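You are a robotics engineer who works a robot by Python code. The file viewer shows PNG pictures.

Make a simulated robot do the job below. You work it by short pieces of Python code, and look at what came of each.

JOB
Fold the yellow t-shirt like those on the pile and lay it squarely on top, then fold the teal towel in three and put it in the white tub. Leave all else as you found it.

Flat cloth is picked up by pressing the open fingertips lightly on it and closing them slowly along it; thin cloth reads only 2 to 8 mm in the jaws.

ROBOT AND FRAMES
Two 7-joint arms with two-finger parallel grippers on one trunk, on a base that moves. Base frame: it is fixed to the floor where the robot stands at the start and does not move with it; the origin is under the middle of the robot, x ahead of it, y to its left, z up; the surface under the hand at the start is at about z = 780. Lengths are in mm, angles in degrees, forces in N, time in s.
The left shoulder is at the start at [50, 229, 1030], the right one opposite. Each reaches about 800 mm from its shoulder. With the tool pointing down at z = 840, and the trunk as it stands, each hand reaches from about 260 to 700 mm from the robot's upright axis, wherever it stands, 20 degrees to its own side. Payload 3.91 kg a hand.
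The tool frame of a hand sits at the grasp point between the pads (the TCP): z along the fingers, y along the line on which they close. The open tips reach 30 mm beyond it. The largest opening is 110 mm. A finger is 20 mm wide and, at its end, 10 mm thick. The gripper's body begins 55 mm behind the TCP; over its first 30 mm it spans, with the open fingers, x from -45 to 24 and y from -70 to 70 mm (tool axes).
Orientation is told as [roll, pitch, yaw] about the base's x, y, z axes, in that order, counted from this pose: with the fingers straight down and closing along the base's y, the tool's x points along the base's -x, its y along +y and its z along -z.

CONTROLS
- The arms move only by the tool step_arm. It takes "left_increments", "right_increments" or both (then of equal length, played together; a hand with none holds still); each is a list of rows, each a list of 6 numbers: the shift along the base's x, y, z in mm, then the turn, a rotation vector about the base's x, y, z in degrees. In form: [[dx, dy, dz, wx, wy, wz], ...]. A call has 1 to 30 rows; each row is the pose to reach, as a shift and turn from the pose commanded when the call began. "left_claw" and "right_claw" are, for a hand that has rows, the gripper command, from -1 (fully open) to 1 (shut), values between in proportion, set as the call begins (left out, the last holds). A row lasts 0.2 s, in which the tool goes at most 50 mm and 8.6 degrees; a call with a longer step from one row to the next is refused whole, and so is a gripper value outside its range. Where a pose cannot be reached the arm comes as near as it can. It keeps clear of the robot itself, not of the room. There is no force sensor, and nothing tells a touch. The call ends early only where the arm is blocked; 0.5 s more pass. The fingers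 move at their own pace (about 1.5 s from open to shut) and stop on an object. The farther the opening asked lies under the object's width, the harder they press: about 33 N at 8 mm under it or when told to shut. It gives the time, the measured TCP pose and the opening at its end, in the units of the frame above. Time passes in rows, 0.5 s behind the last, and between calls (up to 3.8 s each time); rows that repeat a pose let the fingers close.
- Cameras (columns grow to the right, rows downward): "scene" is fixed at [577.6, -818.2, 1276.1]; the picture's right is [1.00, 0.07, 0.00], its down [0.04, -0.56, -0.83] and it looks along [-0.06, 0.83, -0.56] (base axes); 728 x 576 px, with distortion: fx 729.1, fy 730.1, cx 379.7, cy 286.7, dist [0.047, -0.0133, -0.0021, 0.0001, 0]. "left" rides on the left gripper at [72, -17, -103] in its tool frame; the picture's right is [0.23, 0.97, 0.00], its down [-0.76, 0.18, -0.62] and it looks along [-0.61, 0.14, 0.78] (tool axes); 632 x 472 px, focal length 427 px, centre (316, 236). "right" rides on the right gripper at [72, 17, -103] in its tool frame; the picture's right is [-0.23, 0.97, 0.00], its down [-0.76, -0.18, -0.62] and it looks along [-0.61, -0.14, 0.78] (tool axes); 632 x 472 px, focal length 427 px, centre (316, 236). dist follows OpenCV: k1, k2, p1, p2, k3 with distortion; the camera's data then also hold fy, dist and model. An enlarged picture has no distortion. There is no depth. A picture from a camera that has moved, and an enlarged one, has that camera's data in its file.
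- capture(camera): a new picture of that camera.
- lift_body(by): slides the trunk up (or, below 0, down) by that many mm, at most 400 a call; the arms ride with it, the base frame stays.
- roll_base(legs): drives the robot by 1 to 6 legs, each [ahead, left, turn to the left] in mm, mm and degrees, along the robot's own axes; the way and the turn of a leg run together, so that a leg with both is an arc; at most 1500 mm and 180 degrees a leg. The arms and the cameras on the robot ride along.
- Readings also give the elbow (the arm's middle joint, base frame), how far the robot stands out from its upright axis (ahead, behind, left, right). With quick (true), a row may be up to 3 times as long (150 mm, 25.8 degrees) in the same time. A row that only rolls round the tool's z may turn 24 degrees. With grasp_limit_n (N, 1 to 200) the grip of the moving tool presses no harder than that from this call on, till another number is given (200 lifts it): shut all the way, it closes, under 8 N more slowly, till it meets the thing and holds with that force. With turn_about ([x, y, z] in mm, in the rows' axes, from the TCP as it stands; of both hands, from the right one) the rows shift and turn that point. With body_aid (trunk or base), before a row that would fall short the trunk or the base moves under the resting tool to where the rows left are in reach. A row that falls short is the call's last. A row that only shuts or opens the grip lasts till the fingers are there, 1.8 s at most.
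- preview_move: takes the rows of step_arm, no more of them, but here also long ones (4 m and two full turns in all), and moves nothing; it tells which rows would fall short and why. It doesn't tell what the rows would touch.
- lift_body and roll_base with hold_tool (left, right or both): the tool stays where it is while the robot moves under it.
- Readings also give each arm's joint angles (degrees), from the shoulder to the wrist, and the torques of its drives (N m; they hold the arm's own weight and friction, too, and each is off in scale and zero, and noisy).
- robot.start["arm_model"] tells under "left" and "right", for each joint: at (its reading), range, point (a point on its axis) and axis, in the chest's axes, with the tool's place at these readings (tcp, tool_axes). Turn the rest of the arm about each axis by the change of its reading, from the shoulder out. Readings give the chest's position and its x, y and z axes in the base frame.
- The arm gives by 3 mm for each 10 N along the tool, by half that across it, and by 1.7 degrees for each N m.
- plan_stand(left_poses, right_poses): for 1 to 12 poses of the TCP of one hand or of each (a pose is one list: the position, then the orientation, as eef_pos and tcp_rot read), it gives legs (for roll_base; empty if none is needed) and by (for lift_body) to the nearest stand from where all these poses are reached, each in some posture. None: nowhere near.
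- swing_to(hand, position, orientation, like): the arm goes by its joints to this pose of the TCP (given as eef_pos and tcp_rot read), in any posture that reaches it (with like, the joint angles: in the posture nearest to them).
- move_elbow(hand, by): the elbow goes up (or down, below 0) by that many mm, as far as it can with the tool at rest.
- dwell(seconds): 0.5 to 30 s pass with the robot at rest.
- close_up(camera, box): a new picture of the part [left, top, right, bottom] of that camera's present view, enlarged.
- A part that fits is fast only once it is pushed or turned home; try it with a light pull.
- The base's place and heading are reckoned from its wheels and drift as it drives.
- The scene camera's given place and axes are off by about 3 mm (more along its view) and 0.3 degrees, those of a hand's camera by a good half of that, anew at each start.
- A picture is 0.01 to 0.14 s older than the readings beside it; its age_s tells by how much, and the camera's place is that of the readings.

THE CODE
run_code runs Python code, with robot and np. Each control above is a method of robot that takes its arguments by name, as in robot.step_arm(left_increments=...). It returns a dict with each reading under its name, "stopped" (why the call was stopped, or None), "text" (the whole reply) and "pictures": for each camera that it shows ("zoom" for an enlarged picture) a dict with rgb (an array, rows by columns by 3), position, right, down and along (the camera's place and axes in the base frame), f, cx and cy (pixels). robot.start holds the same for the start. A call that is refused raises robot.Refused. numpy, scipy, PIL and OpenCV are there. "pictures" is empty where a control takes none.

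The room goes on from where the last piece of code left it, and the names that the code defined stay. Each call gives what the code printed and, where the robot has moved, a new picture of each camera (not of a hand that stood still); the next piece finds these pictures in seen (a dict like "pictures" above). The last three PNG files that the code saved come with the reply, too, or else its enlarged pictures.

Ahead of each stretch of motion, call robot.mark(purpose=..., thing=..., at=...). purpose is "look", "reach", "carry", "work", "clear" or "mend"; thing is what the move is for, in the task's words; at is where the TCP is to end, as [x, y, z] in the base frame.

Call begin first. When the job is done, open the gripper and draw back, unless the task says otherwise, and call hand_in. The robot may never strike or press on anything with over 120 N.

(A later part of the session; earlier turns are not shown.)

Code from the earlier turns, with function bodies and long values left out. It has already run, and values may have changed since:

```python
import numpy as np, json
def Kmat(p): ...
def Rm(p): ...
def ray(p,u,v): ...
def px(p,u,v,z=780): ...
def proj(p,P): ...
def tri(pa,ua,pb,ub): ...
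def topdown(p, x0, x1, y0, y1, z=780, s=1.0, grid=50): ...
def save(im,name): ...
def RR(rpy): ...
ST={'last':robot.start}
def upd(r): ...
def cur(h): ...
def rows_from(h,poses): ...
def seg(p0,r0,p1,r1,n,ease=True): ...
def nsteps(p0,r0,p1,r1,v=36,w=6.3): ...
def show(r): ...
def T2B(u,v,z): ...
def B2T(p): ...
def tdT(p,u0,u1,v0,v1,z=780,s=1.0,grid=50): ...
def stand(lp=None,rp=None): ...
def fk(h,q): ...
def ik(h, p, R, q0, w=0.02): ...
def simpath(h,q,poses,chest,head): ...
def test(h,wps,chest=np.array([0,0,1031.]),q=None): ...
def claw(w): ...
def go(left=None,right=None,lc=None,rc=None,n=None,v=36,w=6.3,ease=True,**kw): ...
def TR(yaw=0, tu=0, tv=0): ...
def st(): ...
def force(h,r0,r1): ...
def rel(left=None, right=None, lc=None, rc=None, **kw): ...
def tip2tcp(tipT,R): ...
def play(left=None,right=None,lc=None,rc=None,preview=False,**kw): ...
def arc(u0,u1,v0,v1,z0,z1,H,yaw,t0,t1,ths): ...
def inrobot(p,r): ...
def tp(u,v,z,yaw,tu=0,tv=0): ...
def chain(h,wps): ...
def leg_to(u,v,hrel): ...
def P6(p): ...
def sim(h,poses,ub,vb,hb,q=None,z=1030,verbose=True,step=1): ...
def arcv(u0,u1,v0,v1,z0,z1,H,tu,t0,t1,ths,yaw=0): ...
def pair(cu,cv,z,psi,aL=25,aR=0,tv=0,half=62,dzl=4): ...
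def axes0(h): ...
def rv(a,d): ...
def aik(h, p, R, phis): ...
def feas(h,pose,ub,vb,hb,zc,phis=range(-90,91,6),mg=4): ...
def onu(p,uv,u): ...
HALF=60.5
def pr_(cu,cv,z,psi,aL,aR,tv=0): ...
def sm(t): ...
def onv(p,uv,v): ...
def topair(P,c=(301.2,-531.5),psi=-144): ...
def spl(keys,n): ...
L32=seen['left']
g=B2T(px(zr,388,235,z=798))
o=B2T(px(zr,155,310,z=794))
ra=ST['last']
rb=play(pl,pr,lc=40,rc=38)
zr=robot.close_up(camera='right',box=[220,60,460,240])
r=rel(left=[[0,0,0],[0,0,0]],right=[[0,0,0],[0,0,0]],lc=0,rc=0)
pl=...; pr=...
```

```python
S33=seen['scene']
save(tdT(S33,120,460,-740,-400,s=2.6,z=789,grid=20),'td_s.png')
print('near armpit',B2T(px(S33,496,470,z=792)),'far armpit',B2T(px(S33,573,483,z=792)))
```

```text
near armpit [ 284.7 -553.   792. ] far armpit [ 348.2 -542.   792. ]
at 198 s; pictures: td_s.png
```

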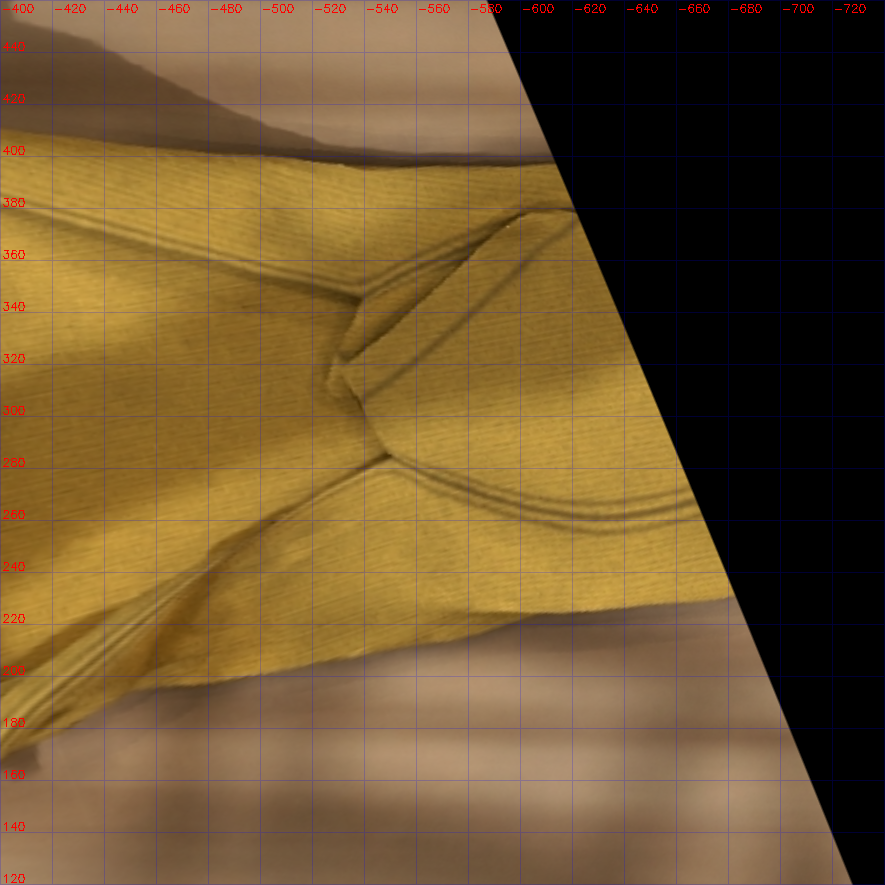

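```python
robot.mark(purpose='work',thing='yellow t-shirt, lay the hem down and fold its corners in',at=list(tp(240,-322,794,-90)[0]))
pl=chain('left',[(tp(424,-372,825,-90,0),2),(tp(431,-358,795,-90,2),2),(tp(431,-357,789,-90,2),1)])
pr=chain('right',[(tp(170,-342,828,-82,2,9),2),(tp(178,-324,797,-88,2,10),2),(tp(178,-322,791,-90,2,10),1)])
pr+=[tp(178+(241-178)*(1-np.cos(t))/2,-322,791+4*t/np.pi+24*np.sin(t),-90,2-10*t/np.pi,10) for t in np.linspace(0,np.pi,8)[1:]]
pl+=[pl[-1]]*7
play(pl,pr,preview=True)
play(pl,pr); st()
zs=robot.close_up(camera='scene',box=[370,230,728,576])
```

```text
every row is in reach
left tcp [ 430.4 -358.1  821.9] tip [ 431.5 -358.1  791.9] rot [  2.1   0.  -90.2] w 4.6 elb [ 159.6 -211.  1026.4] q [ 88.  19. -91.  58.  88. -86. -58.]
right tcp [ 244.5 -326.2  821.4] tip [ 240.4 -321.   792.1] rot [ -8.  10. -91.] w 4.5 elb [ 197.7 -648.6 1051.5] q [  94.  -16. -102.   58.  -70.   72.  -13.]
stopped None clock 201.0 chest [-155.5 -560.7 1038.6]
at 201 s; pictures: scene, right, left, 311_zoom.png
```

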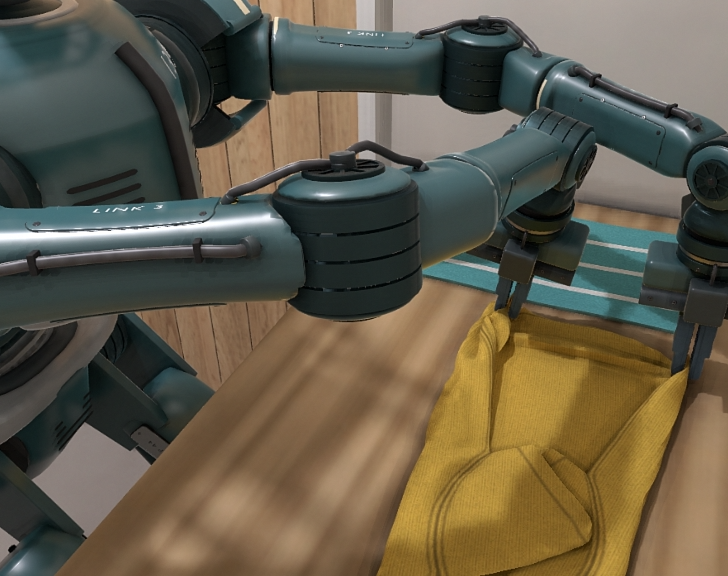

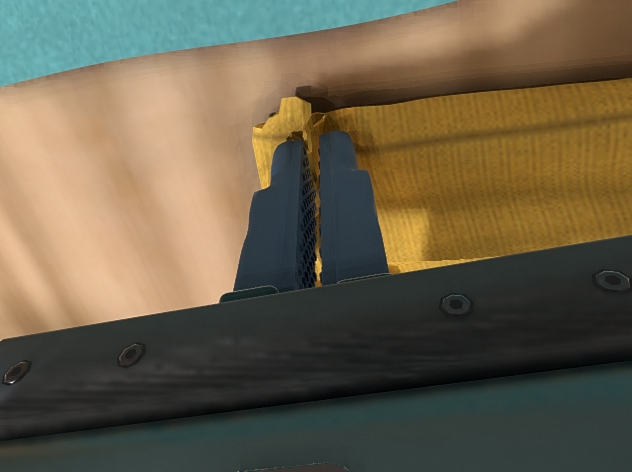

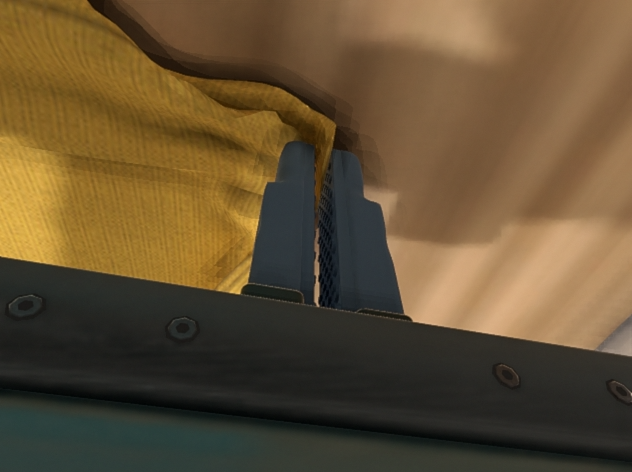

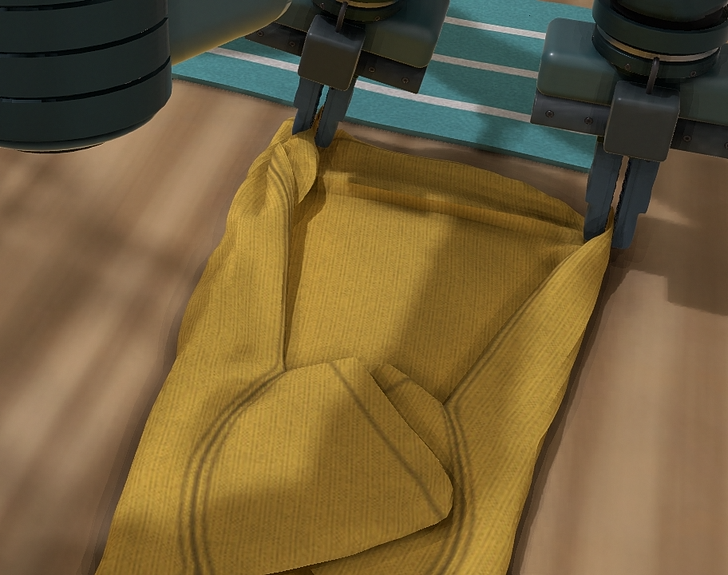

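```python
st()
ps=robot.capture(camera='scene')['pictures']['scene']
pl=robot.capture(camera='left')['pictures']['left']
pr=robot.capture(camera='right')['pictures']['right']
from PIL import Image
Image.fromarray(ps['rgb']).save('s.png');Image.fromarray(pl['rgb']).save('l.png');Image.fromarray(pr['rgb']).save('r.png')
```

```text
left tcp [ 430.4 -358.1  821.9] tip [ 431.5 -358.1  791.9] rot [  2.1   0.  -90.2] w 4.6 elb [ 159.6 -211.  1026.4] q [ 88.  19. -91.  58.  88. -86. -58.]
right tcp [ 244.5 -326.2  821.4] tip [ 240.4 -321.   792.1] rot [ -8.  10. -91.] w 4.5 elb [ 197.7 -648.6 1051.5] q [  94.  -16. -102.   58.  -70.   72.  -13.]
stopped None clock 201.0 chest [-155.5 -560.7 1038.6]
at 201 s; pictures: s.png, l.png, r.png
```

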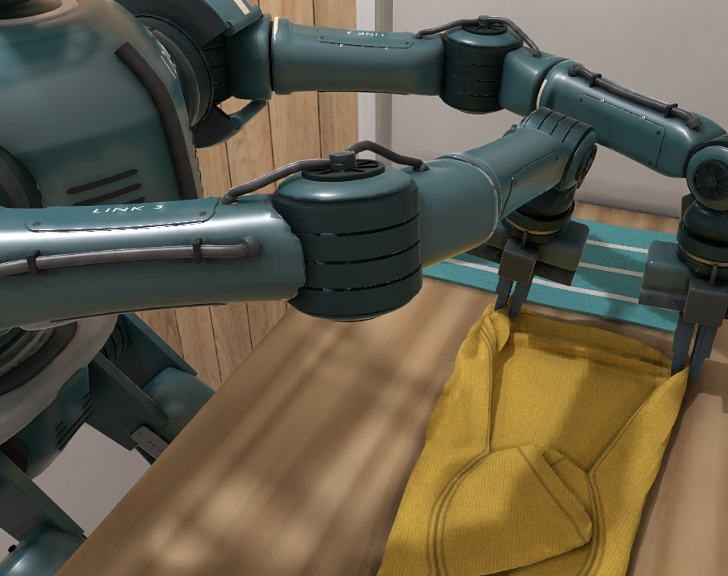

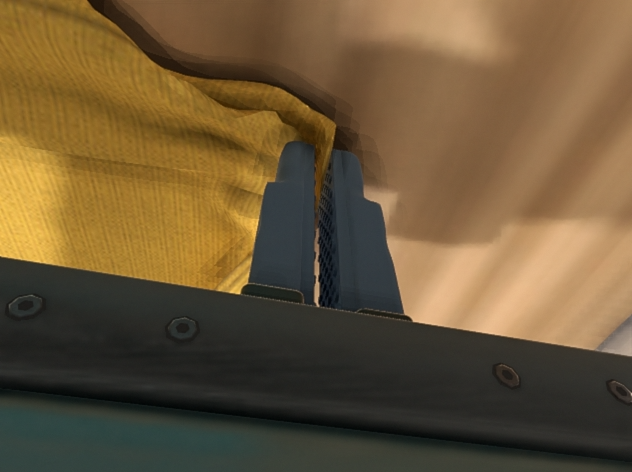

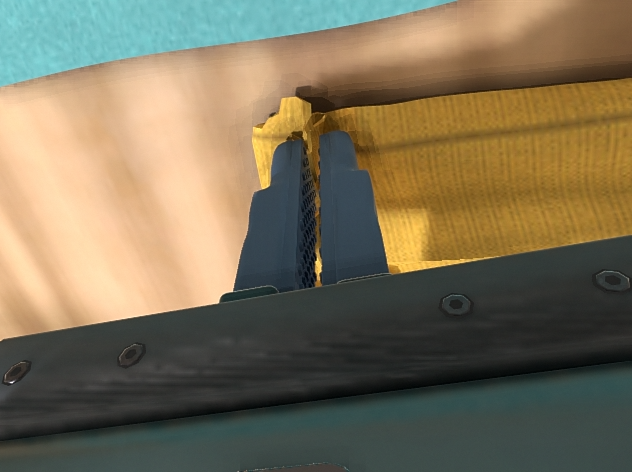

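```python
save(tdT(ps,150,500,-800,-230,z=788,s=2.0,grid=50),'td.png')
z=robot.close_up(camera='scene',box=[420,250,728,500])['pictures']['zoom']
Image.fromarray(z['rgb']).save('z.png')
```

```text
at 201 s; pictures: td.png, z.png
```

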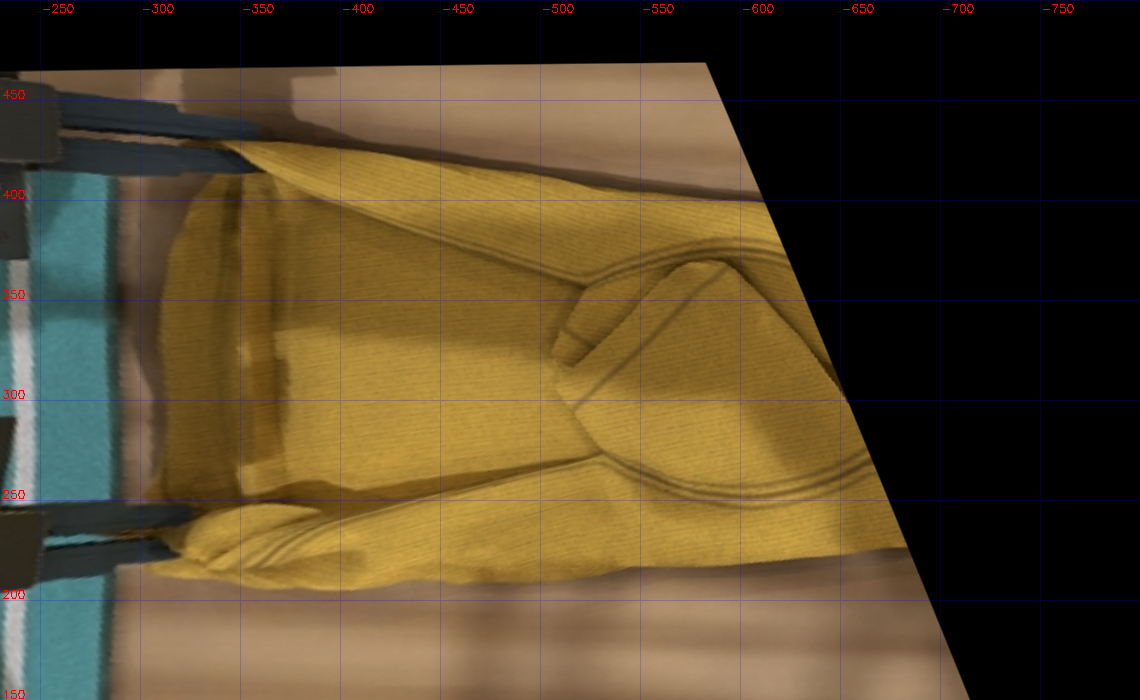

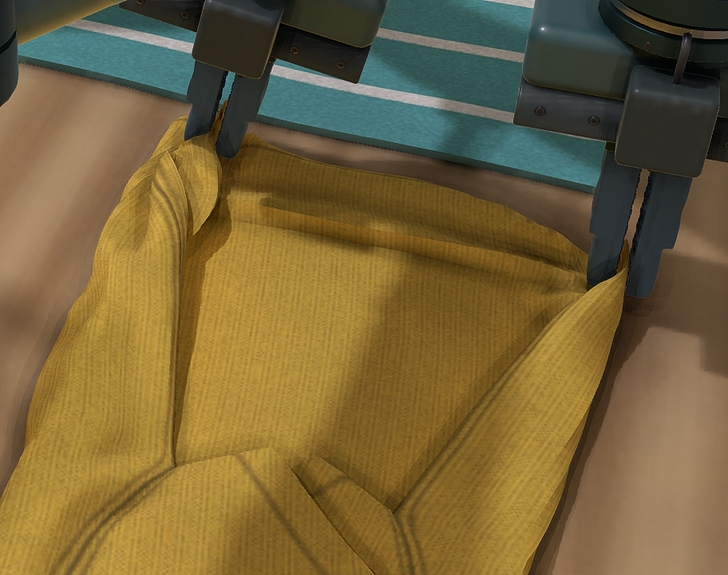

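```python
def zc(zlow,w,tu,tv): return zlow+(w/2+10)*abs(np.sin(np.radians(tu)))+10*abs(np.sin(np.radians(tv)))
W=28
ks=[(246,-322,790,-6,10,12),(254,-323,791,-2,10,W),(264,-324,791,3,10,W),(277,-325,791,8,10,W),(290,-326,791.5,13,10,W),(300,-327,793,17,10,W),(304,-330,803,19,10,W),(298,-340,828,19,10,W)]
PR=[tp(u,v,zc(z,w,tu,tv),-91,tu,tv) for u,v,z,tu,tv,w in ks]
PR+= [tp(278,-365,858,-96,19,10),tp(250,-395,875,-103,19,9),tp(222,-420,882,-110,19,8),tp(205,-435,884,-116,19,7)]
q,o=sim('right',PR,-155.5,-560.7,5.9,z=1038.6)
play(right=PR,preview=True)
```

```text
right tcp [ 249.1 -327.2  822.8] q [  94.  -16. -103.   59.  -71.   71.  -11.] err 0.0 0.0 elb [ 197. -648. 1057.] wr [ 269. -360. 1009.]
right tcp [ 255.  -328.2  823.1] q [  96.  -16. -104.   61.  -73.   69.   -9.] err 0.0 0.0 elb [ 197. -650. 1064.] wr [ 262. -361. 1010.]
right tcp [ 262.4 -329.2  823.5] q [  98.  -16. -106.   64.  -77.   67.   -6.] err 0.0 0.0 elb [ 197. -651. 1072.] wr [ 253. -362. 1010.]
right tcp [ 272.8 -330.2  825.3] q [  99.  -16. -108.   66.  -80.   65.   -3.] err 0.0 0.0 elb [ 196. -651. 1080.] wr [ 247. -363. 1011.]
right tcp [ 283.3 -331.2  827.4] q [ 101.  -16. -110.   67.  -84.   63.    1.] err 0.0 0.0 elb [ 194. -650. 1088.] wr [ 241. -364. 1010.]
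right tcp [ 291.3 -332.1  830. ] q [ 103.  -16. -112.   69.  -87.   61.    3.] err 0.0 0.0 elb [ 192. -649. 1095.] wr [ 236. -365. 1009.]
right tcp [ 294.3 -335.1  840.5] q [ 104.  -16. -112.   70.  -88.   61.    5.] err 0.0 0.0 elb [ 192. -652. 1104.] wr [ 233. -368. 1017.]
right tcp [ 288.3 -345.1  865.5] q [ 108.  -13. -110.   74.  -87.   63.    6.] err 0.0 0.0 elb [ 193. -665. 1122.] wr [ 227. -378. 1042.]
right tcp [ 268.3 -370.1  885.9] q [ 112.   -8. -108.   84.  -86.   64.   15.] err 0.0 0.0 elb [ 194. -691. 1146.] wr [ 207. -403. 1063.]
right tcp [ 240.3 -399.6  903. ] q [ 116.   -4. -107.   95.  -86.   65.   27.] err 0.0 0.0 elb [ 191. -716. 1170.] wr [ 179. -429. 1080.]
right tcp [ 212.3 -424.1  910.1] q [ 120.   -1. -106.  103.  -85.   66.   39.] err 0.0 0.0 elb [ 186. -732. 1187.] wr [ 151. -450. 1088.]
right tcp [ 195.3 -438.6  912.1] q [ 121.    0. -106.  108.  -85.   67.   48.] err 0.0 0.0 elb [ 182. -739. 1196.] wr [ 134. -461. 1090.]
right hand would fall short: row 8, 9, 10, 11, 12 (row 8: the arm would meet the other arm; short by 28.0 mm and 0.0 degrees; another posture of the arm reaches the last pose; with body_aid the robot looks for a place from which the rows are in reach)
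at 201 s; pictures: scene
```

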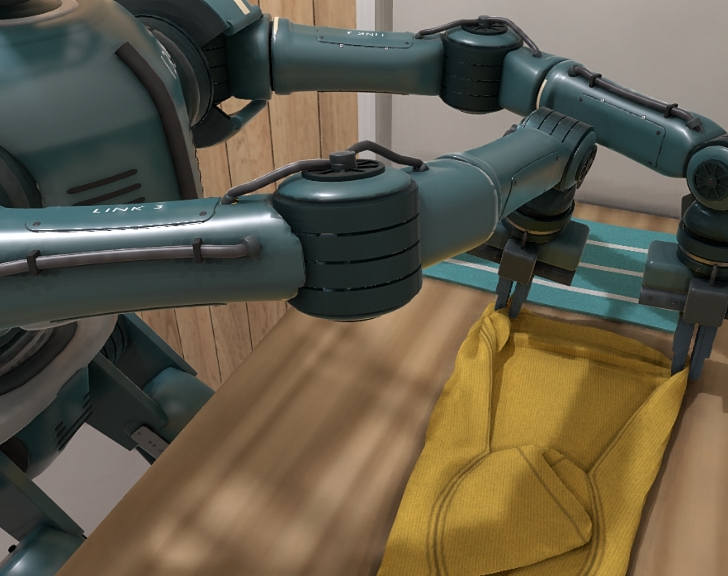

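```python
ks=[(246,-322,790,-6,10,12),(254,-324,791,-2,10,W),(264,-326,791,3,10,W),(277,-328,791,8,10,W),(289,-330,791.5,13,10,W),(298,-333,793,17,11,W),(299,-338,803,19,12,W),(282,-350,818,19,12,W)]
PR=[tp(u,v,zc(z,w,tu,tv),-91,tu,tv) for u,v,z,tu,tv,w in ks]
PR+= [tp(252,-370,842,-96,19,11),tp(222,-395,854,-103,19,10),tp(198,-420,862,-110,19,9),tp(186,-435,866,-116,19,8)]
print(robot.preview_move(right_increments=rows_from('right',PR))['text'])
```

```text
every row is in reach
at 201 s; pictures: scene
```

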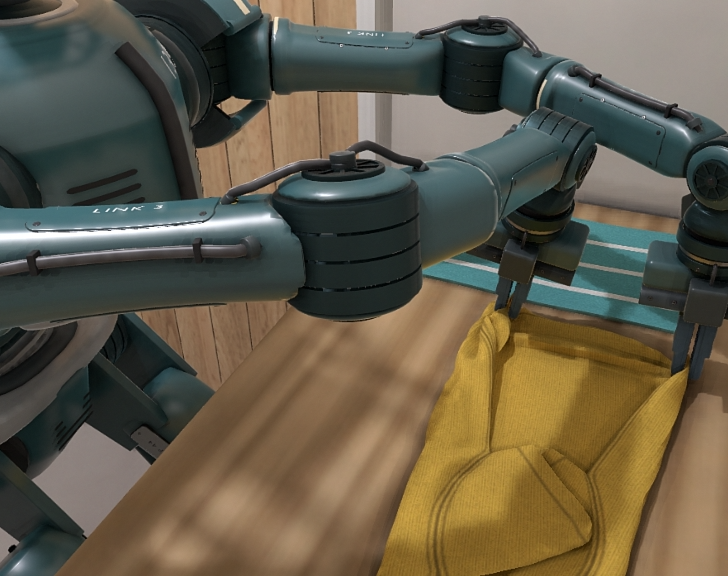

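```python
robot.mark(purpose='clear',thing='yellow t-shirt (near hem corner)',at=[float(x) for x in PR[-1][0]])
r=play(right=PR,rc=W); st()
def look(u0=150,u1=500,v0=-800,v1=-230,z=788,box=[420,250,728,500],s=2.0):
    global ps,pl,pr,pz
    ps=robot.capture(camera='scene')['pictures']['scene']
    pl=robot.capture(camera='left')['pictures']['left']
    pr=robot.capture(camera='right')['pictures']['right']
    save(tdT(ps,u0,u1,v0,v1,z=z,s=s,grid=50),'td.png')
    if box:
        pz=robot.close_up(camera='scene',box=box)['pictures']['zoom']
        Image.fromarray(pz['rgb']).save('z.png')
look()
```

```text
left tcp [ 430.4 -358.   821.9] tip [ 431.5 -358.   791.9] rot [  2.1   0.  -90.2] w 4.6 elb [ 159.6 -211.  1026.4] q [ 88.  19. -91.  58.  88. -86. -58.]
right tcp [ 281.1 -348.7  849.7] tip [ 290.7 -342.5  822. ] rot [ 19.   12.  -88.5] w 28.5 elb [ 197.7 -673.  1116.8] q [ 106.  -12. -111.   78.  -90.   60.    9.]
stopped None clock 203.0 chest [-155.5 -560.6 1038.6]
at 203 s; pictures: scene, right, td.png, z.png
```

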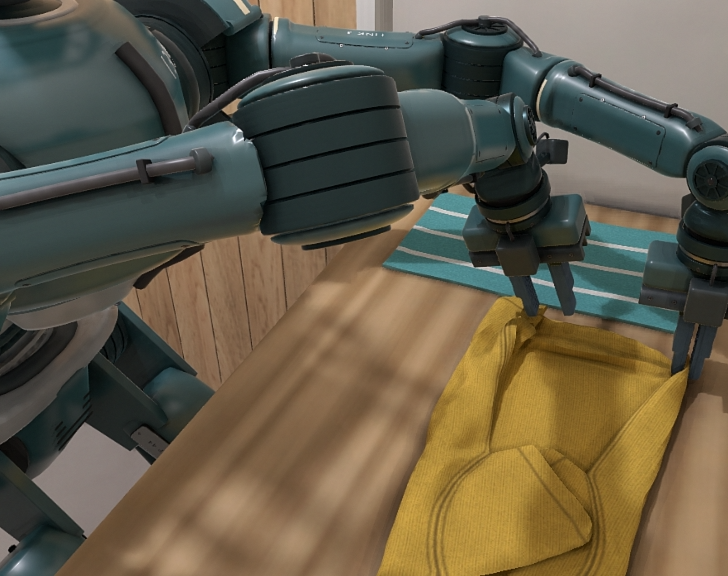

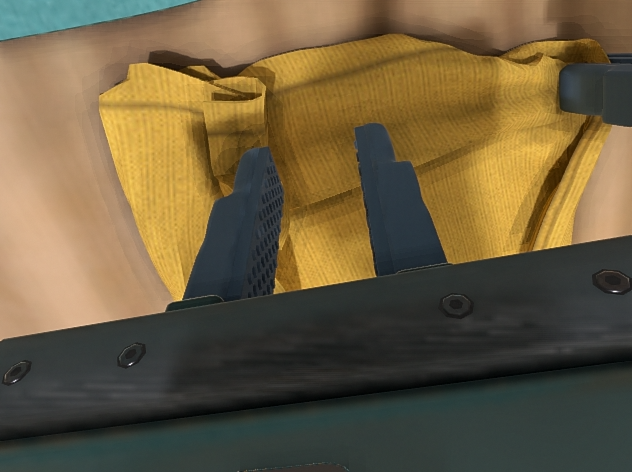

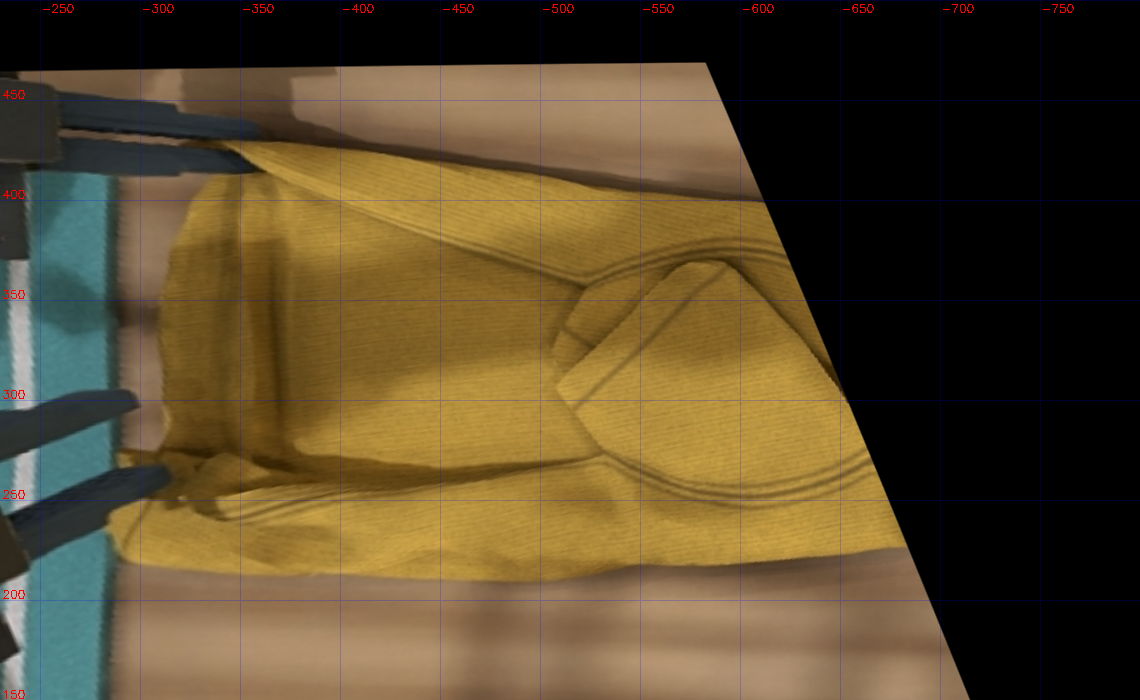

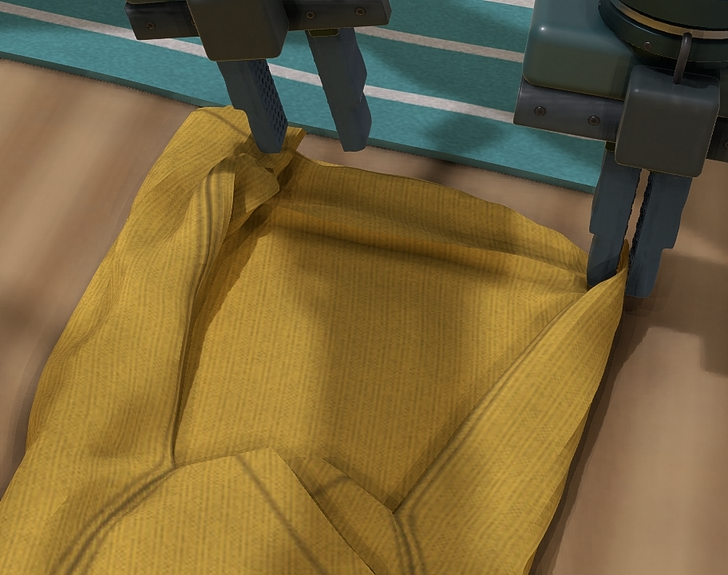

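```python
print(r['text'][:900])
save(tdT(pr,180,460,-420,-260,z=788,s=3.5,grid=50),'a.png')
z=robot.close_up(camera='right',box=[60,10,400,260])['pictures']['zoom']; Image.fromarray(z['rgb']).save('b.png')
z=robot.close_up(camera='scene',box=[470,280,590,380])['pictures']['zoom']; Image.fromarray(z['rgb']).save('c.png')
```

```text
clock: 203.0
left_eef_pos: [847.2, -240.0, 821.9]
left_tcp_rot: [2.1, 0.0, -108.5]
left_grip_width: 4.6
left_joint angles: [87.7, 19.4, -91.1, 57.8, 88.0, -85.5, -57.5]
left_joint torques: [16.23, 0.96, 3.8, 0.21, -0.21, -0.13, 0.16]
left_elbow: [636.3, -15.4, 1026.4]
right_eef_pos: [708.4, -184.3, 849.7]
right_tcp_rot: [19.0, 12.0, -106.8]
right_grip_width: 28.5
right_joint angles: [106.5, -11.6, -110.9, 78.3, -89.6, 59.7, 8.7]
right_joint torques: [12.13, 2.87, 5.69, -2.06, -0.27, -0.05, -0.1]
right_elbow: [527.4, -466.0, 1116.8]
right hand out of reach, approached as far as the arm can: row 8 (row 8: the arm would meet the other arm; short by 15.0 mm and 0.0 degrees)
right joints allow a turn about the tool's z of: [0.0, -180.0]
trunk travel left (down, up): [-259.0, 244.0]
robot x, y, heading: [224.9, -245.4, -12.4]
stands out: [659.0, 295.0, 376.0, 295.0]
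chest position: [227.4, -24
at 203 s; pictures: a.png, b.png, c.png
```

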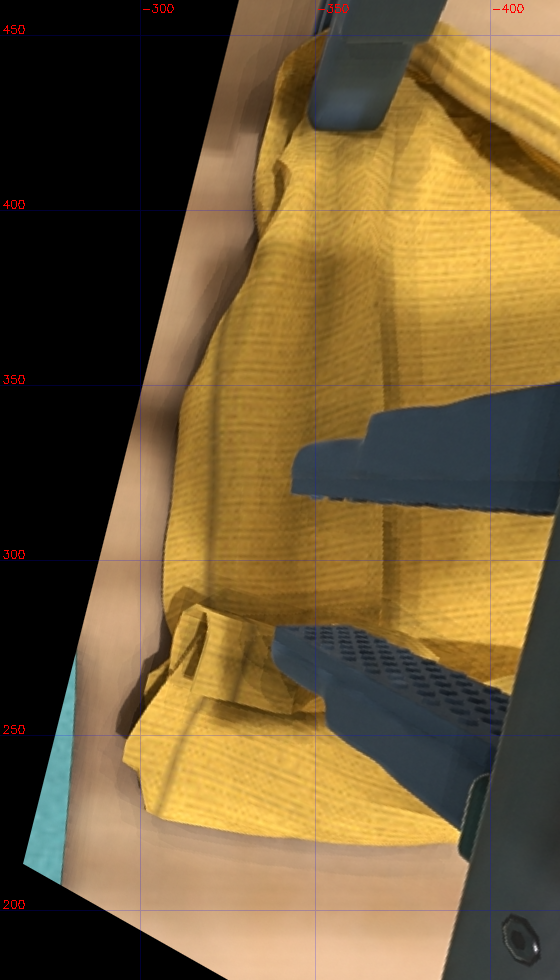

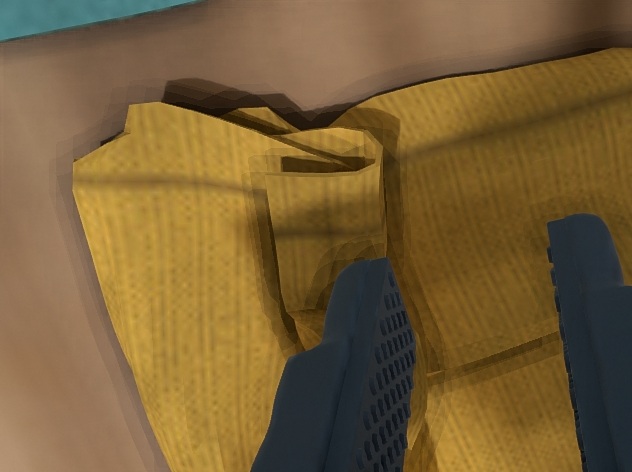

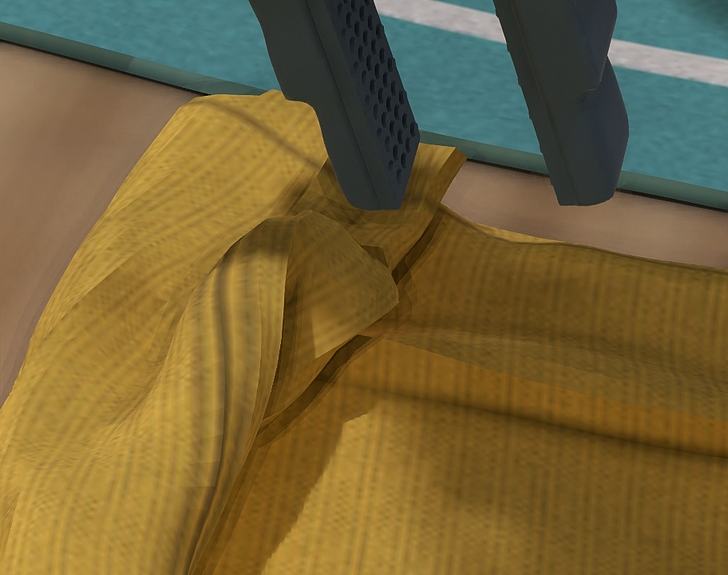

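```python
KR=[(0,290.7,-342.5,822,-88.5,19,12),(2,268,-395,838,-94,19,12),(5,205,-480,868,-112,19,9),(9,170,-520,880,-135,19,5),(12,165,-525,880,-142,19,4)]
PR=[tp(*k) for k in spl(KR,12)]
# left: waits 3 rows, then a small arc with the jaws leaning over with the flap
ths=[20,42,65,90,113,135,155,170,180]
AL=arc(431.5,351,-358,-345,792,799,30,-90,2,34,ths)
PL=[cur('left')]*3+AL
sim('right',PR,-155.5,-560.7,5.9,z=1038.6); sim('left',AL,-155.5,-560.7,5.9,z=1038.6)
print(robot.preview_move(left_increments=rows_from('left',PL),right_increments=rows_from('right',PR))['text'])
```

```text
right tcp [ 271.4 -374.4  857.3] q [ 109.   -7. -111.   87.  -91.   59.   13.] err 0.0 0.0 elb [ 201. -697. 1132.] wr [ 210. -413. 1033.]
right tcp [ 258.3 -401.1  865.7] q [ 112.   -3. -111.   95.  -92.   59.   19.] err 0.0 0.0 elb [ 202. -721. 1147.] wr [ 197. -440. 1041.]
right tcp [ 238.3 -431.6  876.4] q [ 115.    2. -110.  104.  -92.   60.   28.] err 0.0 0.0 elb [ 200. -747. 1163.] wr [ 177. -469. 1052.]
right tcp [ 214.  -462.5  888. ] q [ 118.    6. -109.  113.  -92.   62.   38.] err 0.0 0.0 elb [ 194. -770. 1180.] wr [ 152. -496. 1065.]
right tcp [ 195.3 -484.6  896. ] q [ 121.    9. -109.  118.  -91.   64.   47.] err 0.0 0.0 elb [ 189. -785. 1191.] wr [ 134. -514. 1073.]
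right tcp [ 183.2 -498.3  900.6] q [ 122.   10. -108.  122.  -90.   65.   55.] err 0.0 0.0 elb [ 184. -793. 1198.] wr [ 122. -524. 1078.]
right tcp [ 172.8 -509.6  904.5] q [ 124.   11. -108.  124.  -88.   66.   63.] err 0.0 0.0 elb [ 180. -798. 1204.] wr [ 111. -532. 1083.]
right tcp [ 164.9 -518.   907.2] q [ 125.   12. -107.  126.  -87.   67.   69.] err 0.0 0.0 elb [ 177. -801. 1209.] wr [ 103. -537. 1086.]
right tcp [ 160.2 -522.6  908.3] q [ 125.   12. -107.  127.  -86.   67.   74.] err 0.0 0.0 elb [ 175. -801. 1212.] wr [  98. -539. 1087.]
right tcp [ 157.7 -524.9  908.3] q [ 126.   12. -107.  127.  -86.   67.   77.] err 0.0 0.0 elb [ 174. -801. 1213.] wr [  96. -540. 1087.]
right tcp [ 155.9 -526.5  908.3] q [ 126.   12. -107.  128.  -86.   68.   80.] err 0.0 0.0 elb [ 173. -801. 1214.] wr [  94. -540. 1087.]
right tcp [ 155.2 -527.1  908.3] q [ 126.   12. -107.  128.  -86.   68.   82.] err 0.0 0.0 elb [ 173. -800. 1215.] wr [  93. -540. 1087.]
left tcp [ 426.2 -357.6  832.3] q [ 89.  22. -91.  64.  86. -84. -54.] err 0.0 0.0 elb [ 153. -198. 1031.] wr [ 408. -358. 1021.]
left tcp [ 416.2 -356.3  842.6] q [ 90.  27. -91.  73.  84. -82. -49.] err 0.0 0.0 elb [ 143. -178. 1036.] wr [ 385. -356. 1030.]
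left tcp [ 401.2 -354.2  850.4] q [ 90.  31. -91.  82.  81. -80. -44.] err 0.0 0.0 elb [ 130. -157. 1039.] wr [ 357. -354. 1035.]
left tcp [ 382.  -351.5  854. ] q [ 90.  36. -91.  92.  76. -77. -39.] err 0.0 0.0 elb [ 114. -135. 1040.] wr [ 323. -351. 1035.]
left tcp [ 364.2 -349.   852.3] q [ 90.  40. -92. 100.  71. -75. -33.] err 0.0 0.0 elb [ 100. -118. 1038.] wr [ 293. -349. 1028.]
left tcp [ 349.6 -346.9  846.2] q [ 89.  43. -93. 107.  66. -73. -29.] err 0.0 0.0 elb [  88. -106. 1034.] wr [ 266. -347. 1017.]
left tcp [ 340.  -345.6  837.4] q [ 88.  46. -94. 111.  60. -72. -25.] err 0.0 0.0 elb [  79.  -97. 1027.] wr [ 246. -346. 1003.]
left tcp [ 335.6 -345.1  829.5] q [ 86.  47. -95. 114.  55. -70. -22.] err 0.0 0.0 elb [  73.  -93. 1022.] wr [ 234. -345.  990.]
left tcp [ 334.2 -345.   823.9] q [ 85.  47. -95. 115.  51. -69. -20.] err 0.0 0.0 elb [  71.  -91. 1018.] wr [ 228. -345.  981.]
every row is in reach
at 203 s; pictures: scene
```

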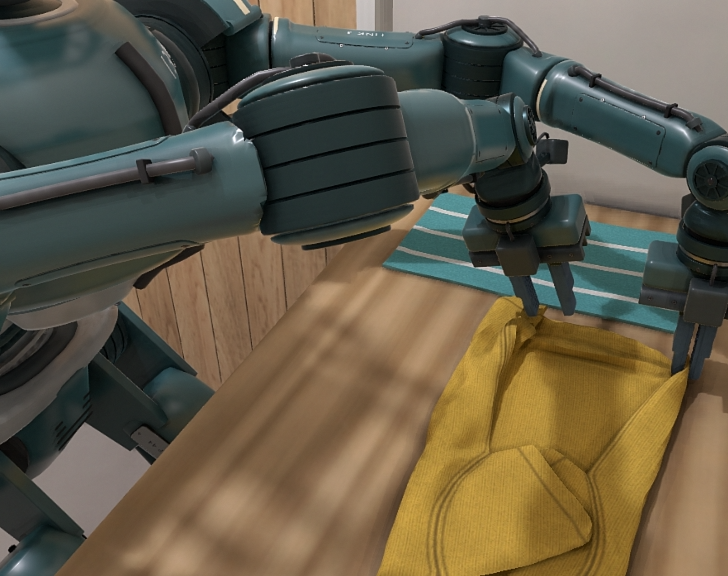

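```python
KR=[(0,290.7,-342.5,822,-88.5,19,12),(2,268,-395,838,-94,19,12),(5,208,-478,862,-112,19,9),(9,180,-512,872,-138,19,5),(12,177,-515,872,-150,19,4)]
PR=[tp(*k) for k in spl(KR,12)]
AL=[]
for th in ths:
    s=(1-np.cos(np.radians(th)))/2; f=th/180
    AL.append(tp(431.5+(351-431.5)*s,-358+13*s,792+8*s+30*np.sin(np.radians(th)),-90,2+30*f,10*f))
PL=[cur('left')]*3+AL
sim('left',AL[-2:],-155.5,-560.7,5.9,z=1038.6)
t=robot.preview_move(left_increments=rows_from('left',PL),right_increments=rows_from('right',PR))['text']; print(t)
if t.startswith('every row'):
    robot.mark(purpose='work',thing='yellow t-shirt (fold far hem corner in)',at=[float(x) for x in PL[-1][0]])
    r=play(left=PL,right=PR); st(); look()
```

```text
left tcp [ 336.5 -349.8  830.7] q [ 87.  41. -95. 111.  53. -81. -21.] err 0.0 0.0 elb [  98. -117. 1024.] wr [ 241. -379.  992.]
left tcp [ 335.2 -349.9  825. ] q [ 86.  41. -96. 112.  50. -81. -19.] err 0.0 0.0 elb [  98. -116. 1021.] wr [ 235. -381.  983.]
every row is in reach
left tcp [ 334.4 -348.8  823.4] tip [ 350.3 -343.9  798.4] rot [ 32.3   9.4 -87.3] w 4.1 elb [ 100.4 -118.7 1036.4] q [  90.   41. -101.  113.   52.  -78.  -17.]
right tcp [ 168.7 -517.9  900.1] tip [ 178.3 -516.   871.8] rot [   6.3   18.2 -149.2] w 28.5 elb [ 178.4 -794.3 1205.1] q [ 124.   10. -108.  125.  -87.   67.   88.]
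stopped None clock 205.8 chest [-155.4 -560.5 1038.8]
at 206 s; pictures: scene, right, left, td.png, z.png
```

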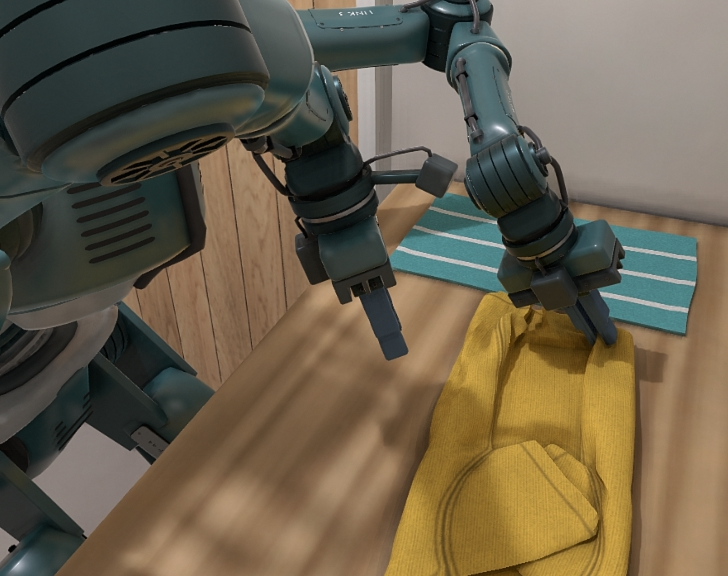

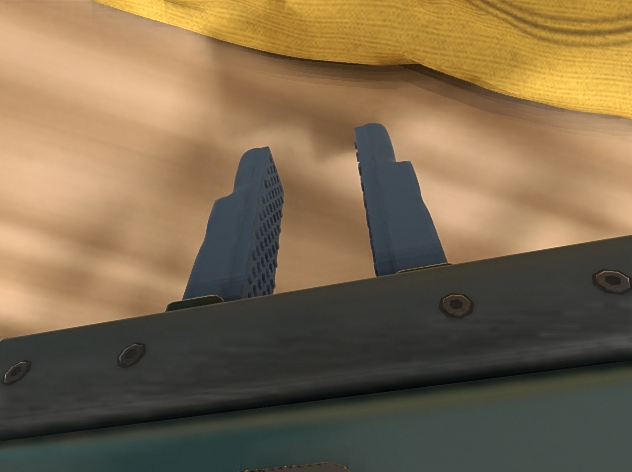

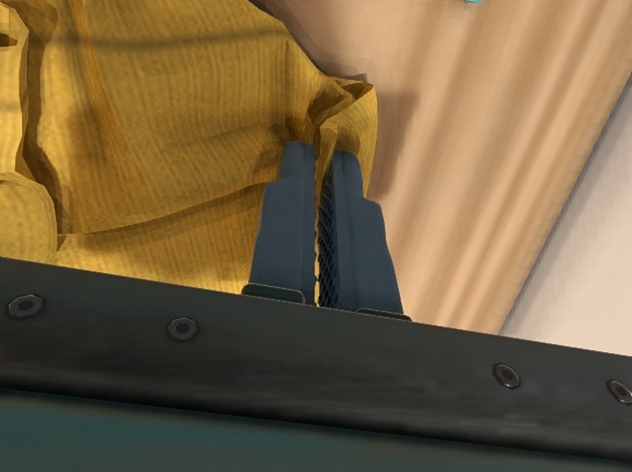

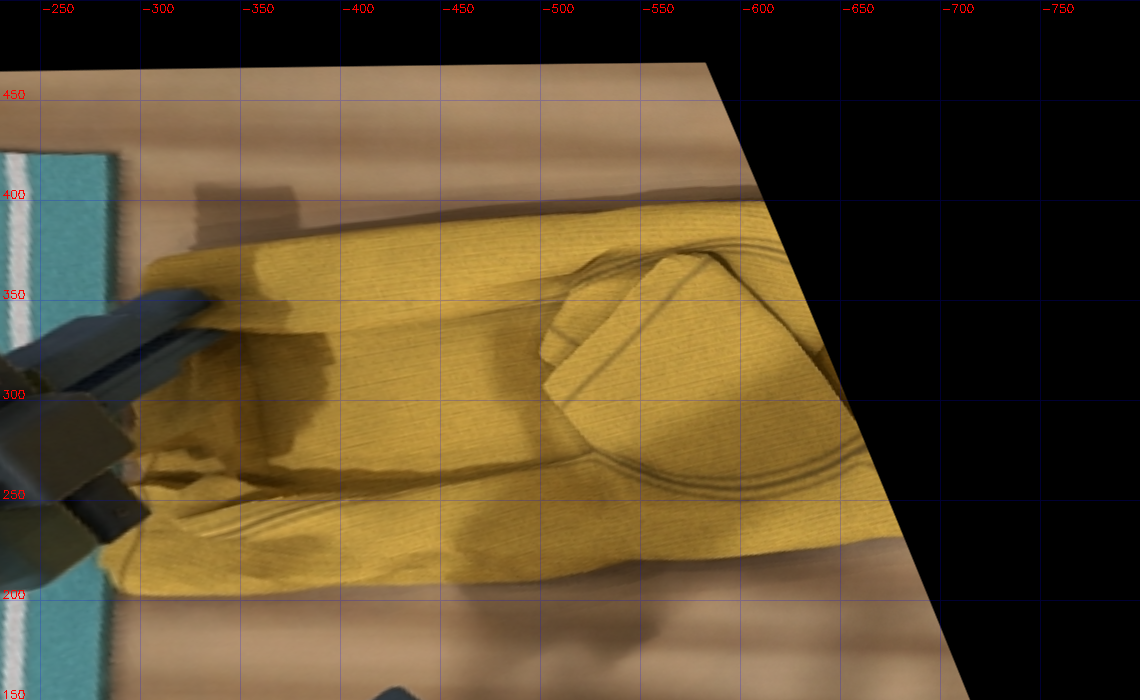

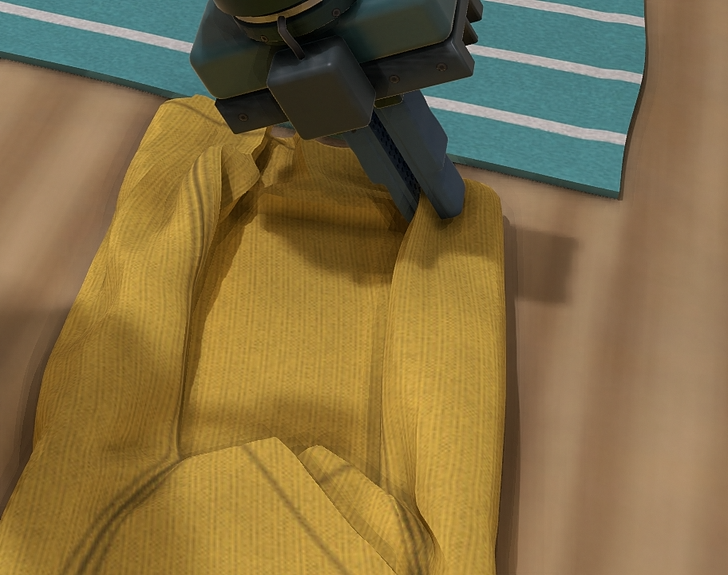

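```python
save(tdT(pl,180,420,-420,-260,z=790,s=3.5,grid=50),'a.png')
z=robot.close_up(camera='left',box=[180,20,440,215])['pictures']['zoom']; Image.fromarray(z['rgb']).save('b.png')
z=robot.close_up(camera='scene',box=[550,300,660,390])['pictures']['zoom']; Image.fromarray(z['rgb']).save('c.png')
```

```text
at 206 s; pictures: a.png, b.png, c.png
```

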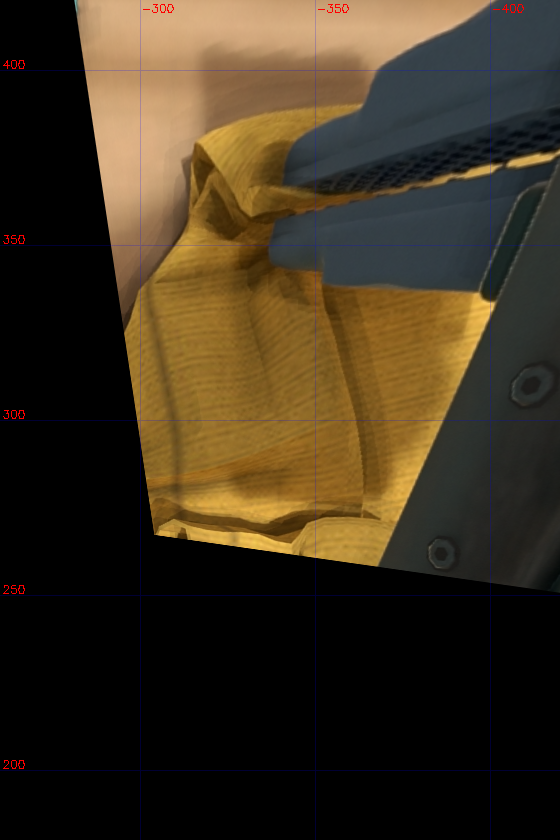

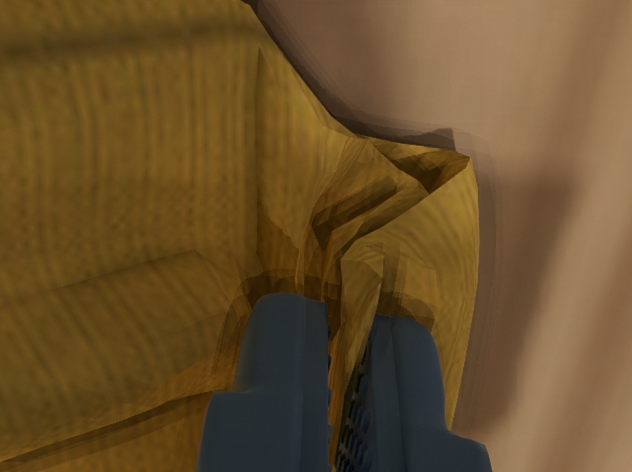

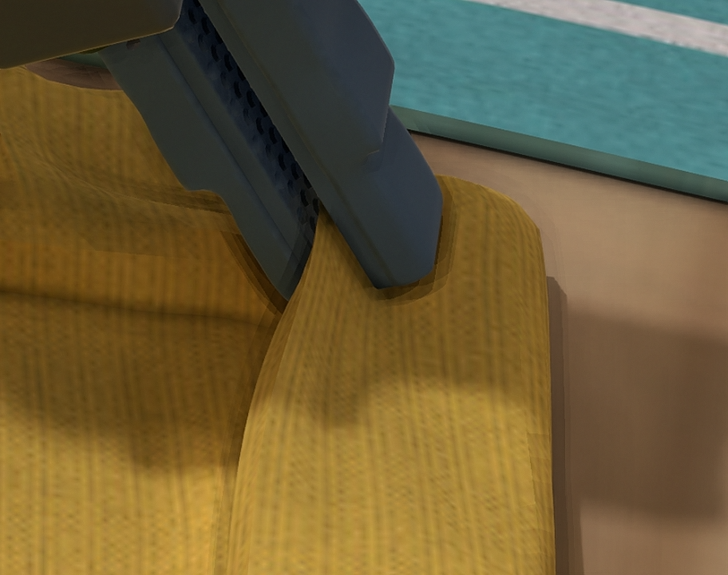

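```python
print(HALF)
def mk(KL,KR,n): return [tp(*k) for k in spl(KL,n)],[tp(*k) for k in spl(KR,n)]
KL=[(0,350.3,-343.9,798.4,-90,32,9.5),(1,350,-344,802,-90,32,9.5),(2,344,-344,805,-90,32,9.5),(3,332,-345,813,-91,31,9),(5,322,-342,842,-100,24,6),(10,345,-325,860,-136,8,0),(16,351,-318,850,-176,-2,-5),(18,351,-318,840,-176,-3,-6)]
KR=[(0,178.3,-516,871.8,-150,19,4),(5,178,-514,872,-156,19,4),(8,185,-480,868,-165,20,3),(13,212,-370,852,-174,22,0),(16,226,-325,846,-176,23,-2),(18,229,-316,840,-176,23,-3)]
PL,PR=mk(KL,KR,18)
GL=tp(351,-322,784,-176,-3,-6); GR=tp(230,-312,787,-176,23,-3)
PL2=PL+seg(*PL[-1],*GL,3); PR2=PR+seg(*PR[-1],*GR,3)
sim('left',PL2[::2],-155.5,-560.7,5.9,z=1038.6); sim('right',PR2[::2],-155.5,-560.7,5.9,z=1038.6)
print(robot.preview_move(left_increments=rows_from('left',PL2),right_increments=rows_from('right',PR2))['text'])
```

```text
60.5
left tcp [ 334.2 -348.7  827.1] q [  90.   41. -101.  113.   52.  -78.  -17.] err 0.0 0.0 elb [  97. -115. 1037.] wr [ 234. -378.  986.]
left tcp [ 316.6 -349.5  838.4] q [  92.   42. -100.  117.   55.  -80.  -17.] err 0.0 0.0 elb [  91. -109. 1043.] wr [ 219. -378.  999.]
left tcp [ 309.8 -345.   869.2] q [ 96.  44. -97. 114.  69. -81. -33.] err 0.0 0.0 elb [  84. -104. 1062.] wr [ 233. -364. 1042.]
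left tcp [ 320.5 -337.2  881.5] q [ 98.  43. -95. 107.  79. -82. -55.] err 0.0 0.0 elb [  87. -106. 1068.] wr [ 265. -348. 1063.]
left tcp [ 336.  -328.1  888.6] q [ 98.  41. -94.  98.  87. -85. -78.] err 0.0 0.0 elb [  94. -114. 1070.] wr [ 301. -332. 1075.]
left tcp [ 343.6 -322.7  889.5] q [ 97.  40. -93.  91.  92. -87. -98.] err 0.0 0.0 elb [ 100. -120. 1068.] wr [ 324. -320. 1078.]
left tcp [ 348.3 -318.7  887. ] q [  96.   39.  -92.   86.   95.  -89. -120.] err 0.0 0.0 elb [ 105. -125. 1064.] wr [ 342. -309. 1077.]
left tcp [ 351.4 -316.   882.5] q [  95.   37.  -91.   82.   97.  -90. -135.] err 0.0 0.0 elb [ 109. -129. 1059.] wr [ 355. -302. 1072.]
left tcp [ 352.4 -315.1  875.6] q [  94.   37.  -91.   80.   99.  -90. -139.] err 0.0 0.0 elb [ 111. -131. 1054.] wr [ 361. -297. 1065.]
left tcp [ 352.6 -316.   853.5] q [  91.   37.  -91.   80.   98.  -88. -139.] err 0.0 0.0 elb [ 111. -131. 1044.] wr [ 363. -296. 1042.]
left tcp [ 352.6 -318.9  813.8] q [  88.   37.  -93.   80.   96.  -84. -139.] err 0.0 0.0 elb [ 113. -133. 1027.] wr [ 363. -299. 1002.]
right tcp [ 168.4 -518.   900.2] q [ 124.   10. -108.  125.  -87.   67.   88.] err 0.0 0.0 elb [ 178. -793. 1208.] wr [ 107. -531. 1079.]
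right tcp [ 168.3 -517.4  900.3] q [ 124.   10. -108.  125.  -87.   67.   91.] err 0.0 0.0 elb [ 178. -793. 1208.] wr [ 106. -530. 1079.]
right tcp [ 168.2 -516.1  900.3] q [ 124.   10. -108.  125.  -87.   67.   94.] err 0.0 0.0 elb [ 178. -791. 1208.] wr [ 106. -529. 1079.]
right tcp [ 171.7 -496.9  898.1] q [ 124.    6. -108.  121.  -86.   67.  100.] err 0.0 0.0 elb [ 179. -770. 1207.] wr [ 108. -508. 1077.]
right tcp [ 178.6 -463.3  893.7] q [ 123.   -0. -108.  113.  -86.   68.  104.] err 0.0 0.0 elb [ 178. -735. 1201.] wr [ 112. -471. 1072.]
right tcp [ 189.6 -415.   886.5] q [ 120.   -9. -108.  101.  -84.   70.  105.] err 0.0 0.0 elb [ 174. -689. 1186.] wr [ 121. -419. 1064.]
right tcp [ 200.8 -370.   879.8] q [ 118.  -17. -109.   89.  -83.   72.  103.] err 0.0 0.0 elb [ 165. -647. 1168.] wr [ 130. -370. 1056.]
right tcp [ 210.9 -335.   875.7] q [ 111.  -23. -106.   77.  -87.   78.  100.] err 0.0 0.0 elb [ 163. -618. 1134.] wr [ 137. -331. 1051.]
right tcp [ 216.3 -317.6  870.8] q [  92.  -23.  -90.   72. -111.   95.   96.] err 3.7 1.4 elb [ 179. -616. 1046.] wr [ 143. -318. 1046.]
right tcp [ 217.6 -313.3  852.1] q [  88.  -23.  -90.   72. -115.   95.   95.] err 6.2 2.3 elb [ 179. -616. 1027.] wr [ 145. -317. 1027.]
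right tcp [ 218.3 -310.5  814.6] q [  80.  -23.  -90.   71. -123.   94.   94.] err 7.5 2.8 elb [ 175. -616.  990.] wr [ 145. -317.  990.]
right hand would fall short: row 17, 18, 19, 20, 21 (row 17: joint 2 at its end (1 is at the shoulder); short by 5.0 mm and 0.0 degrees; no clear posture reaches the last pose from here; it does with the base 71.0 mm ahead and 71.0 to the left; with body_aid the robot looks for a place from which the rows are in reach)
at 206 s; pictures: scene
```

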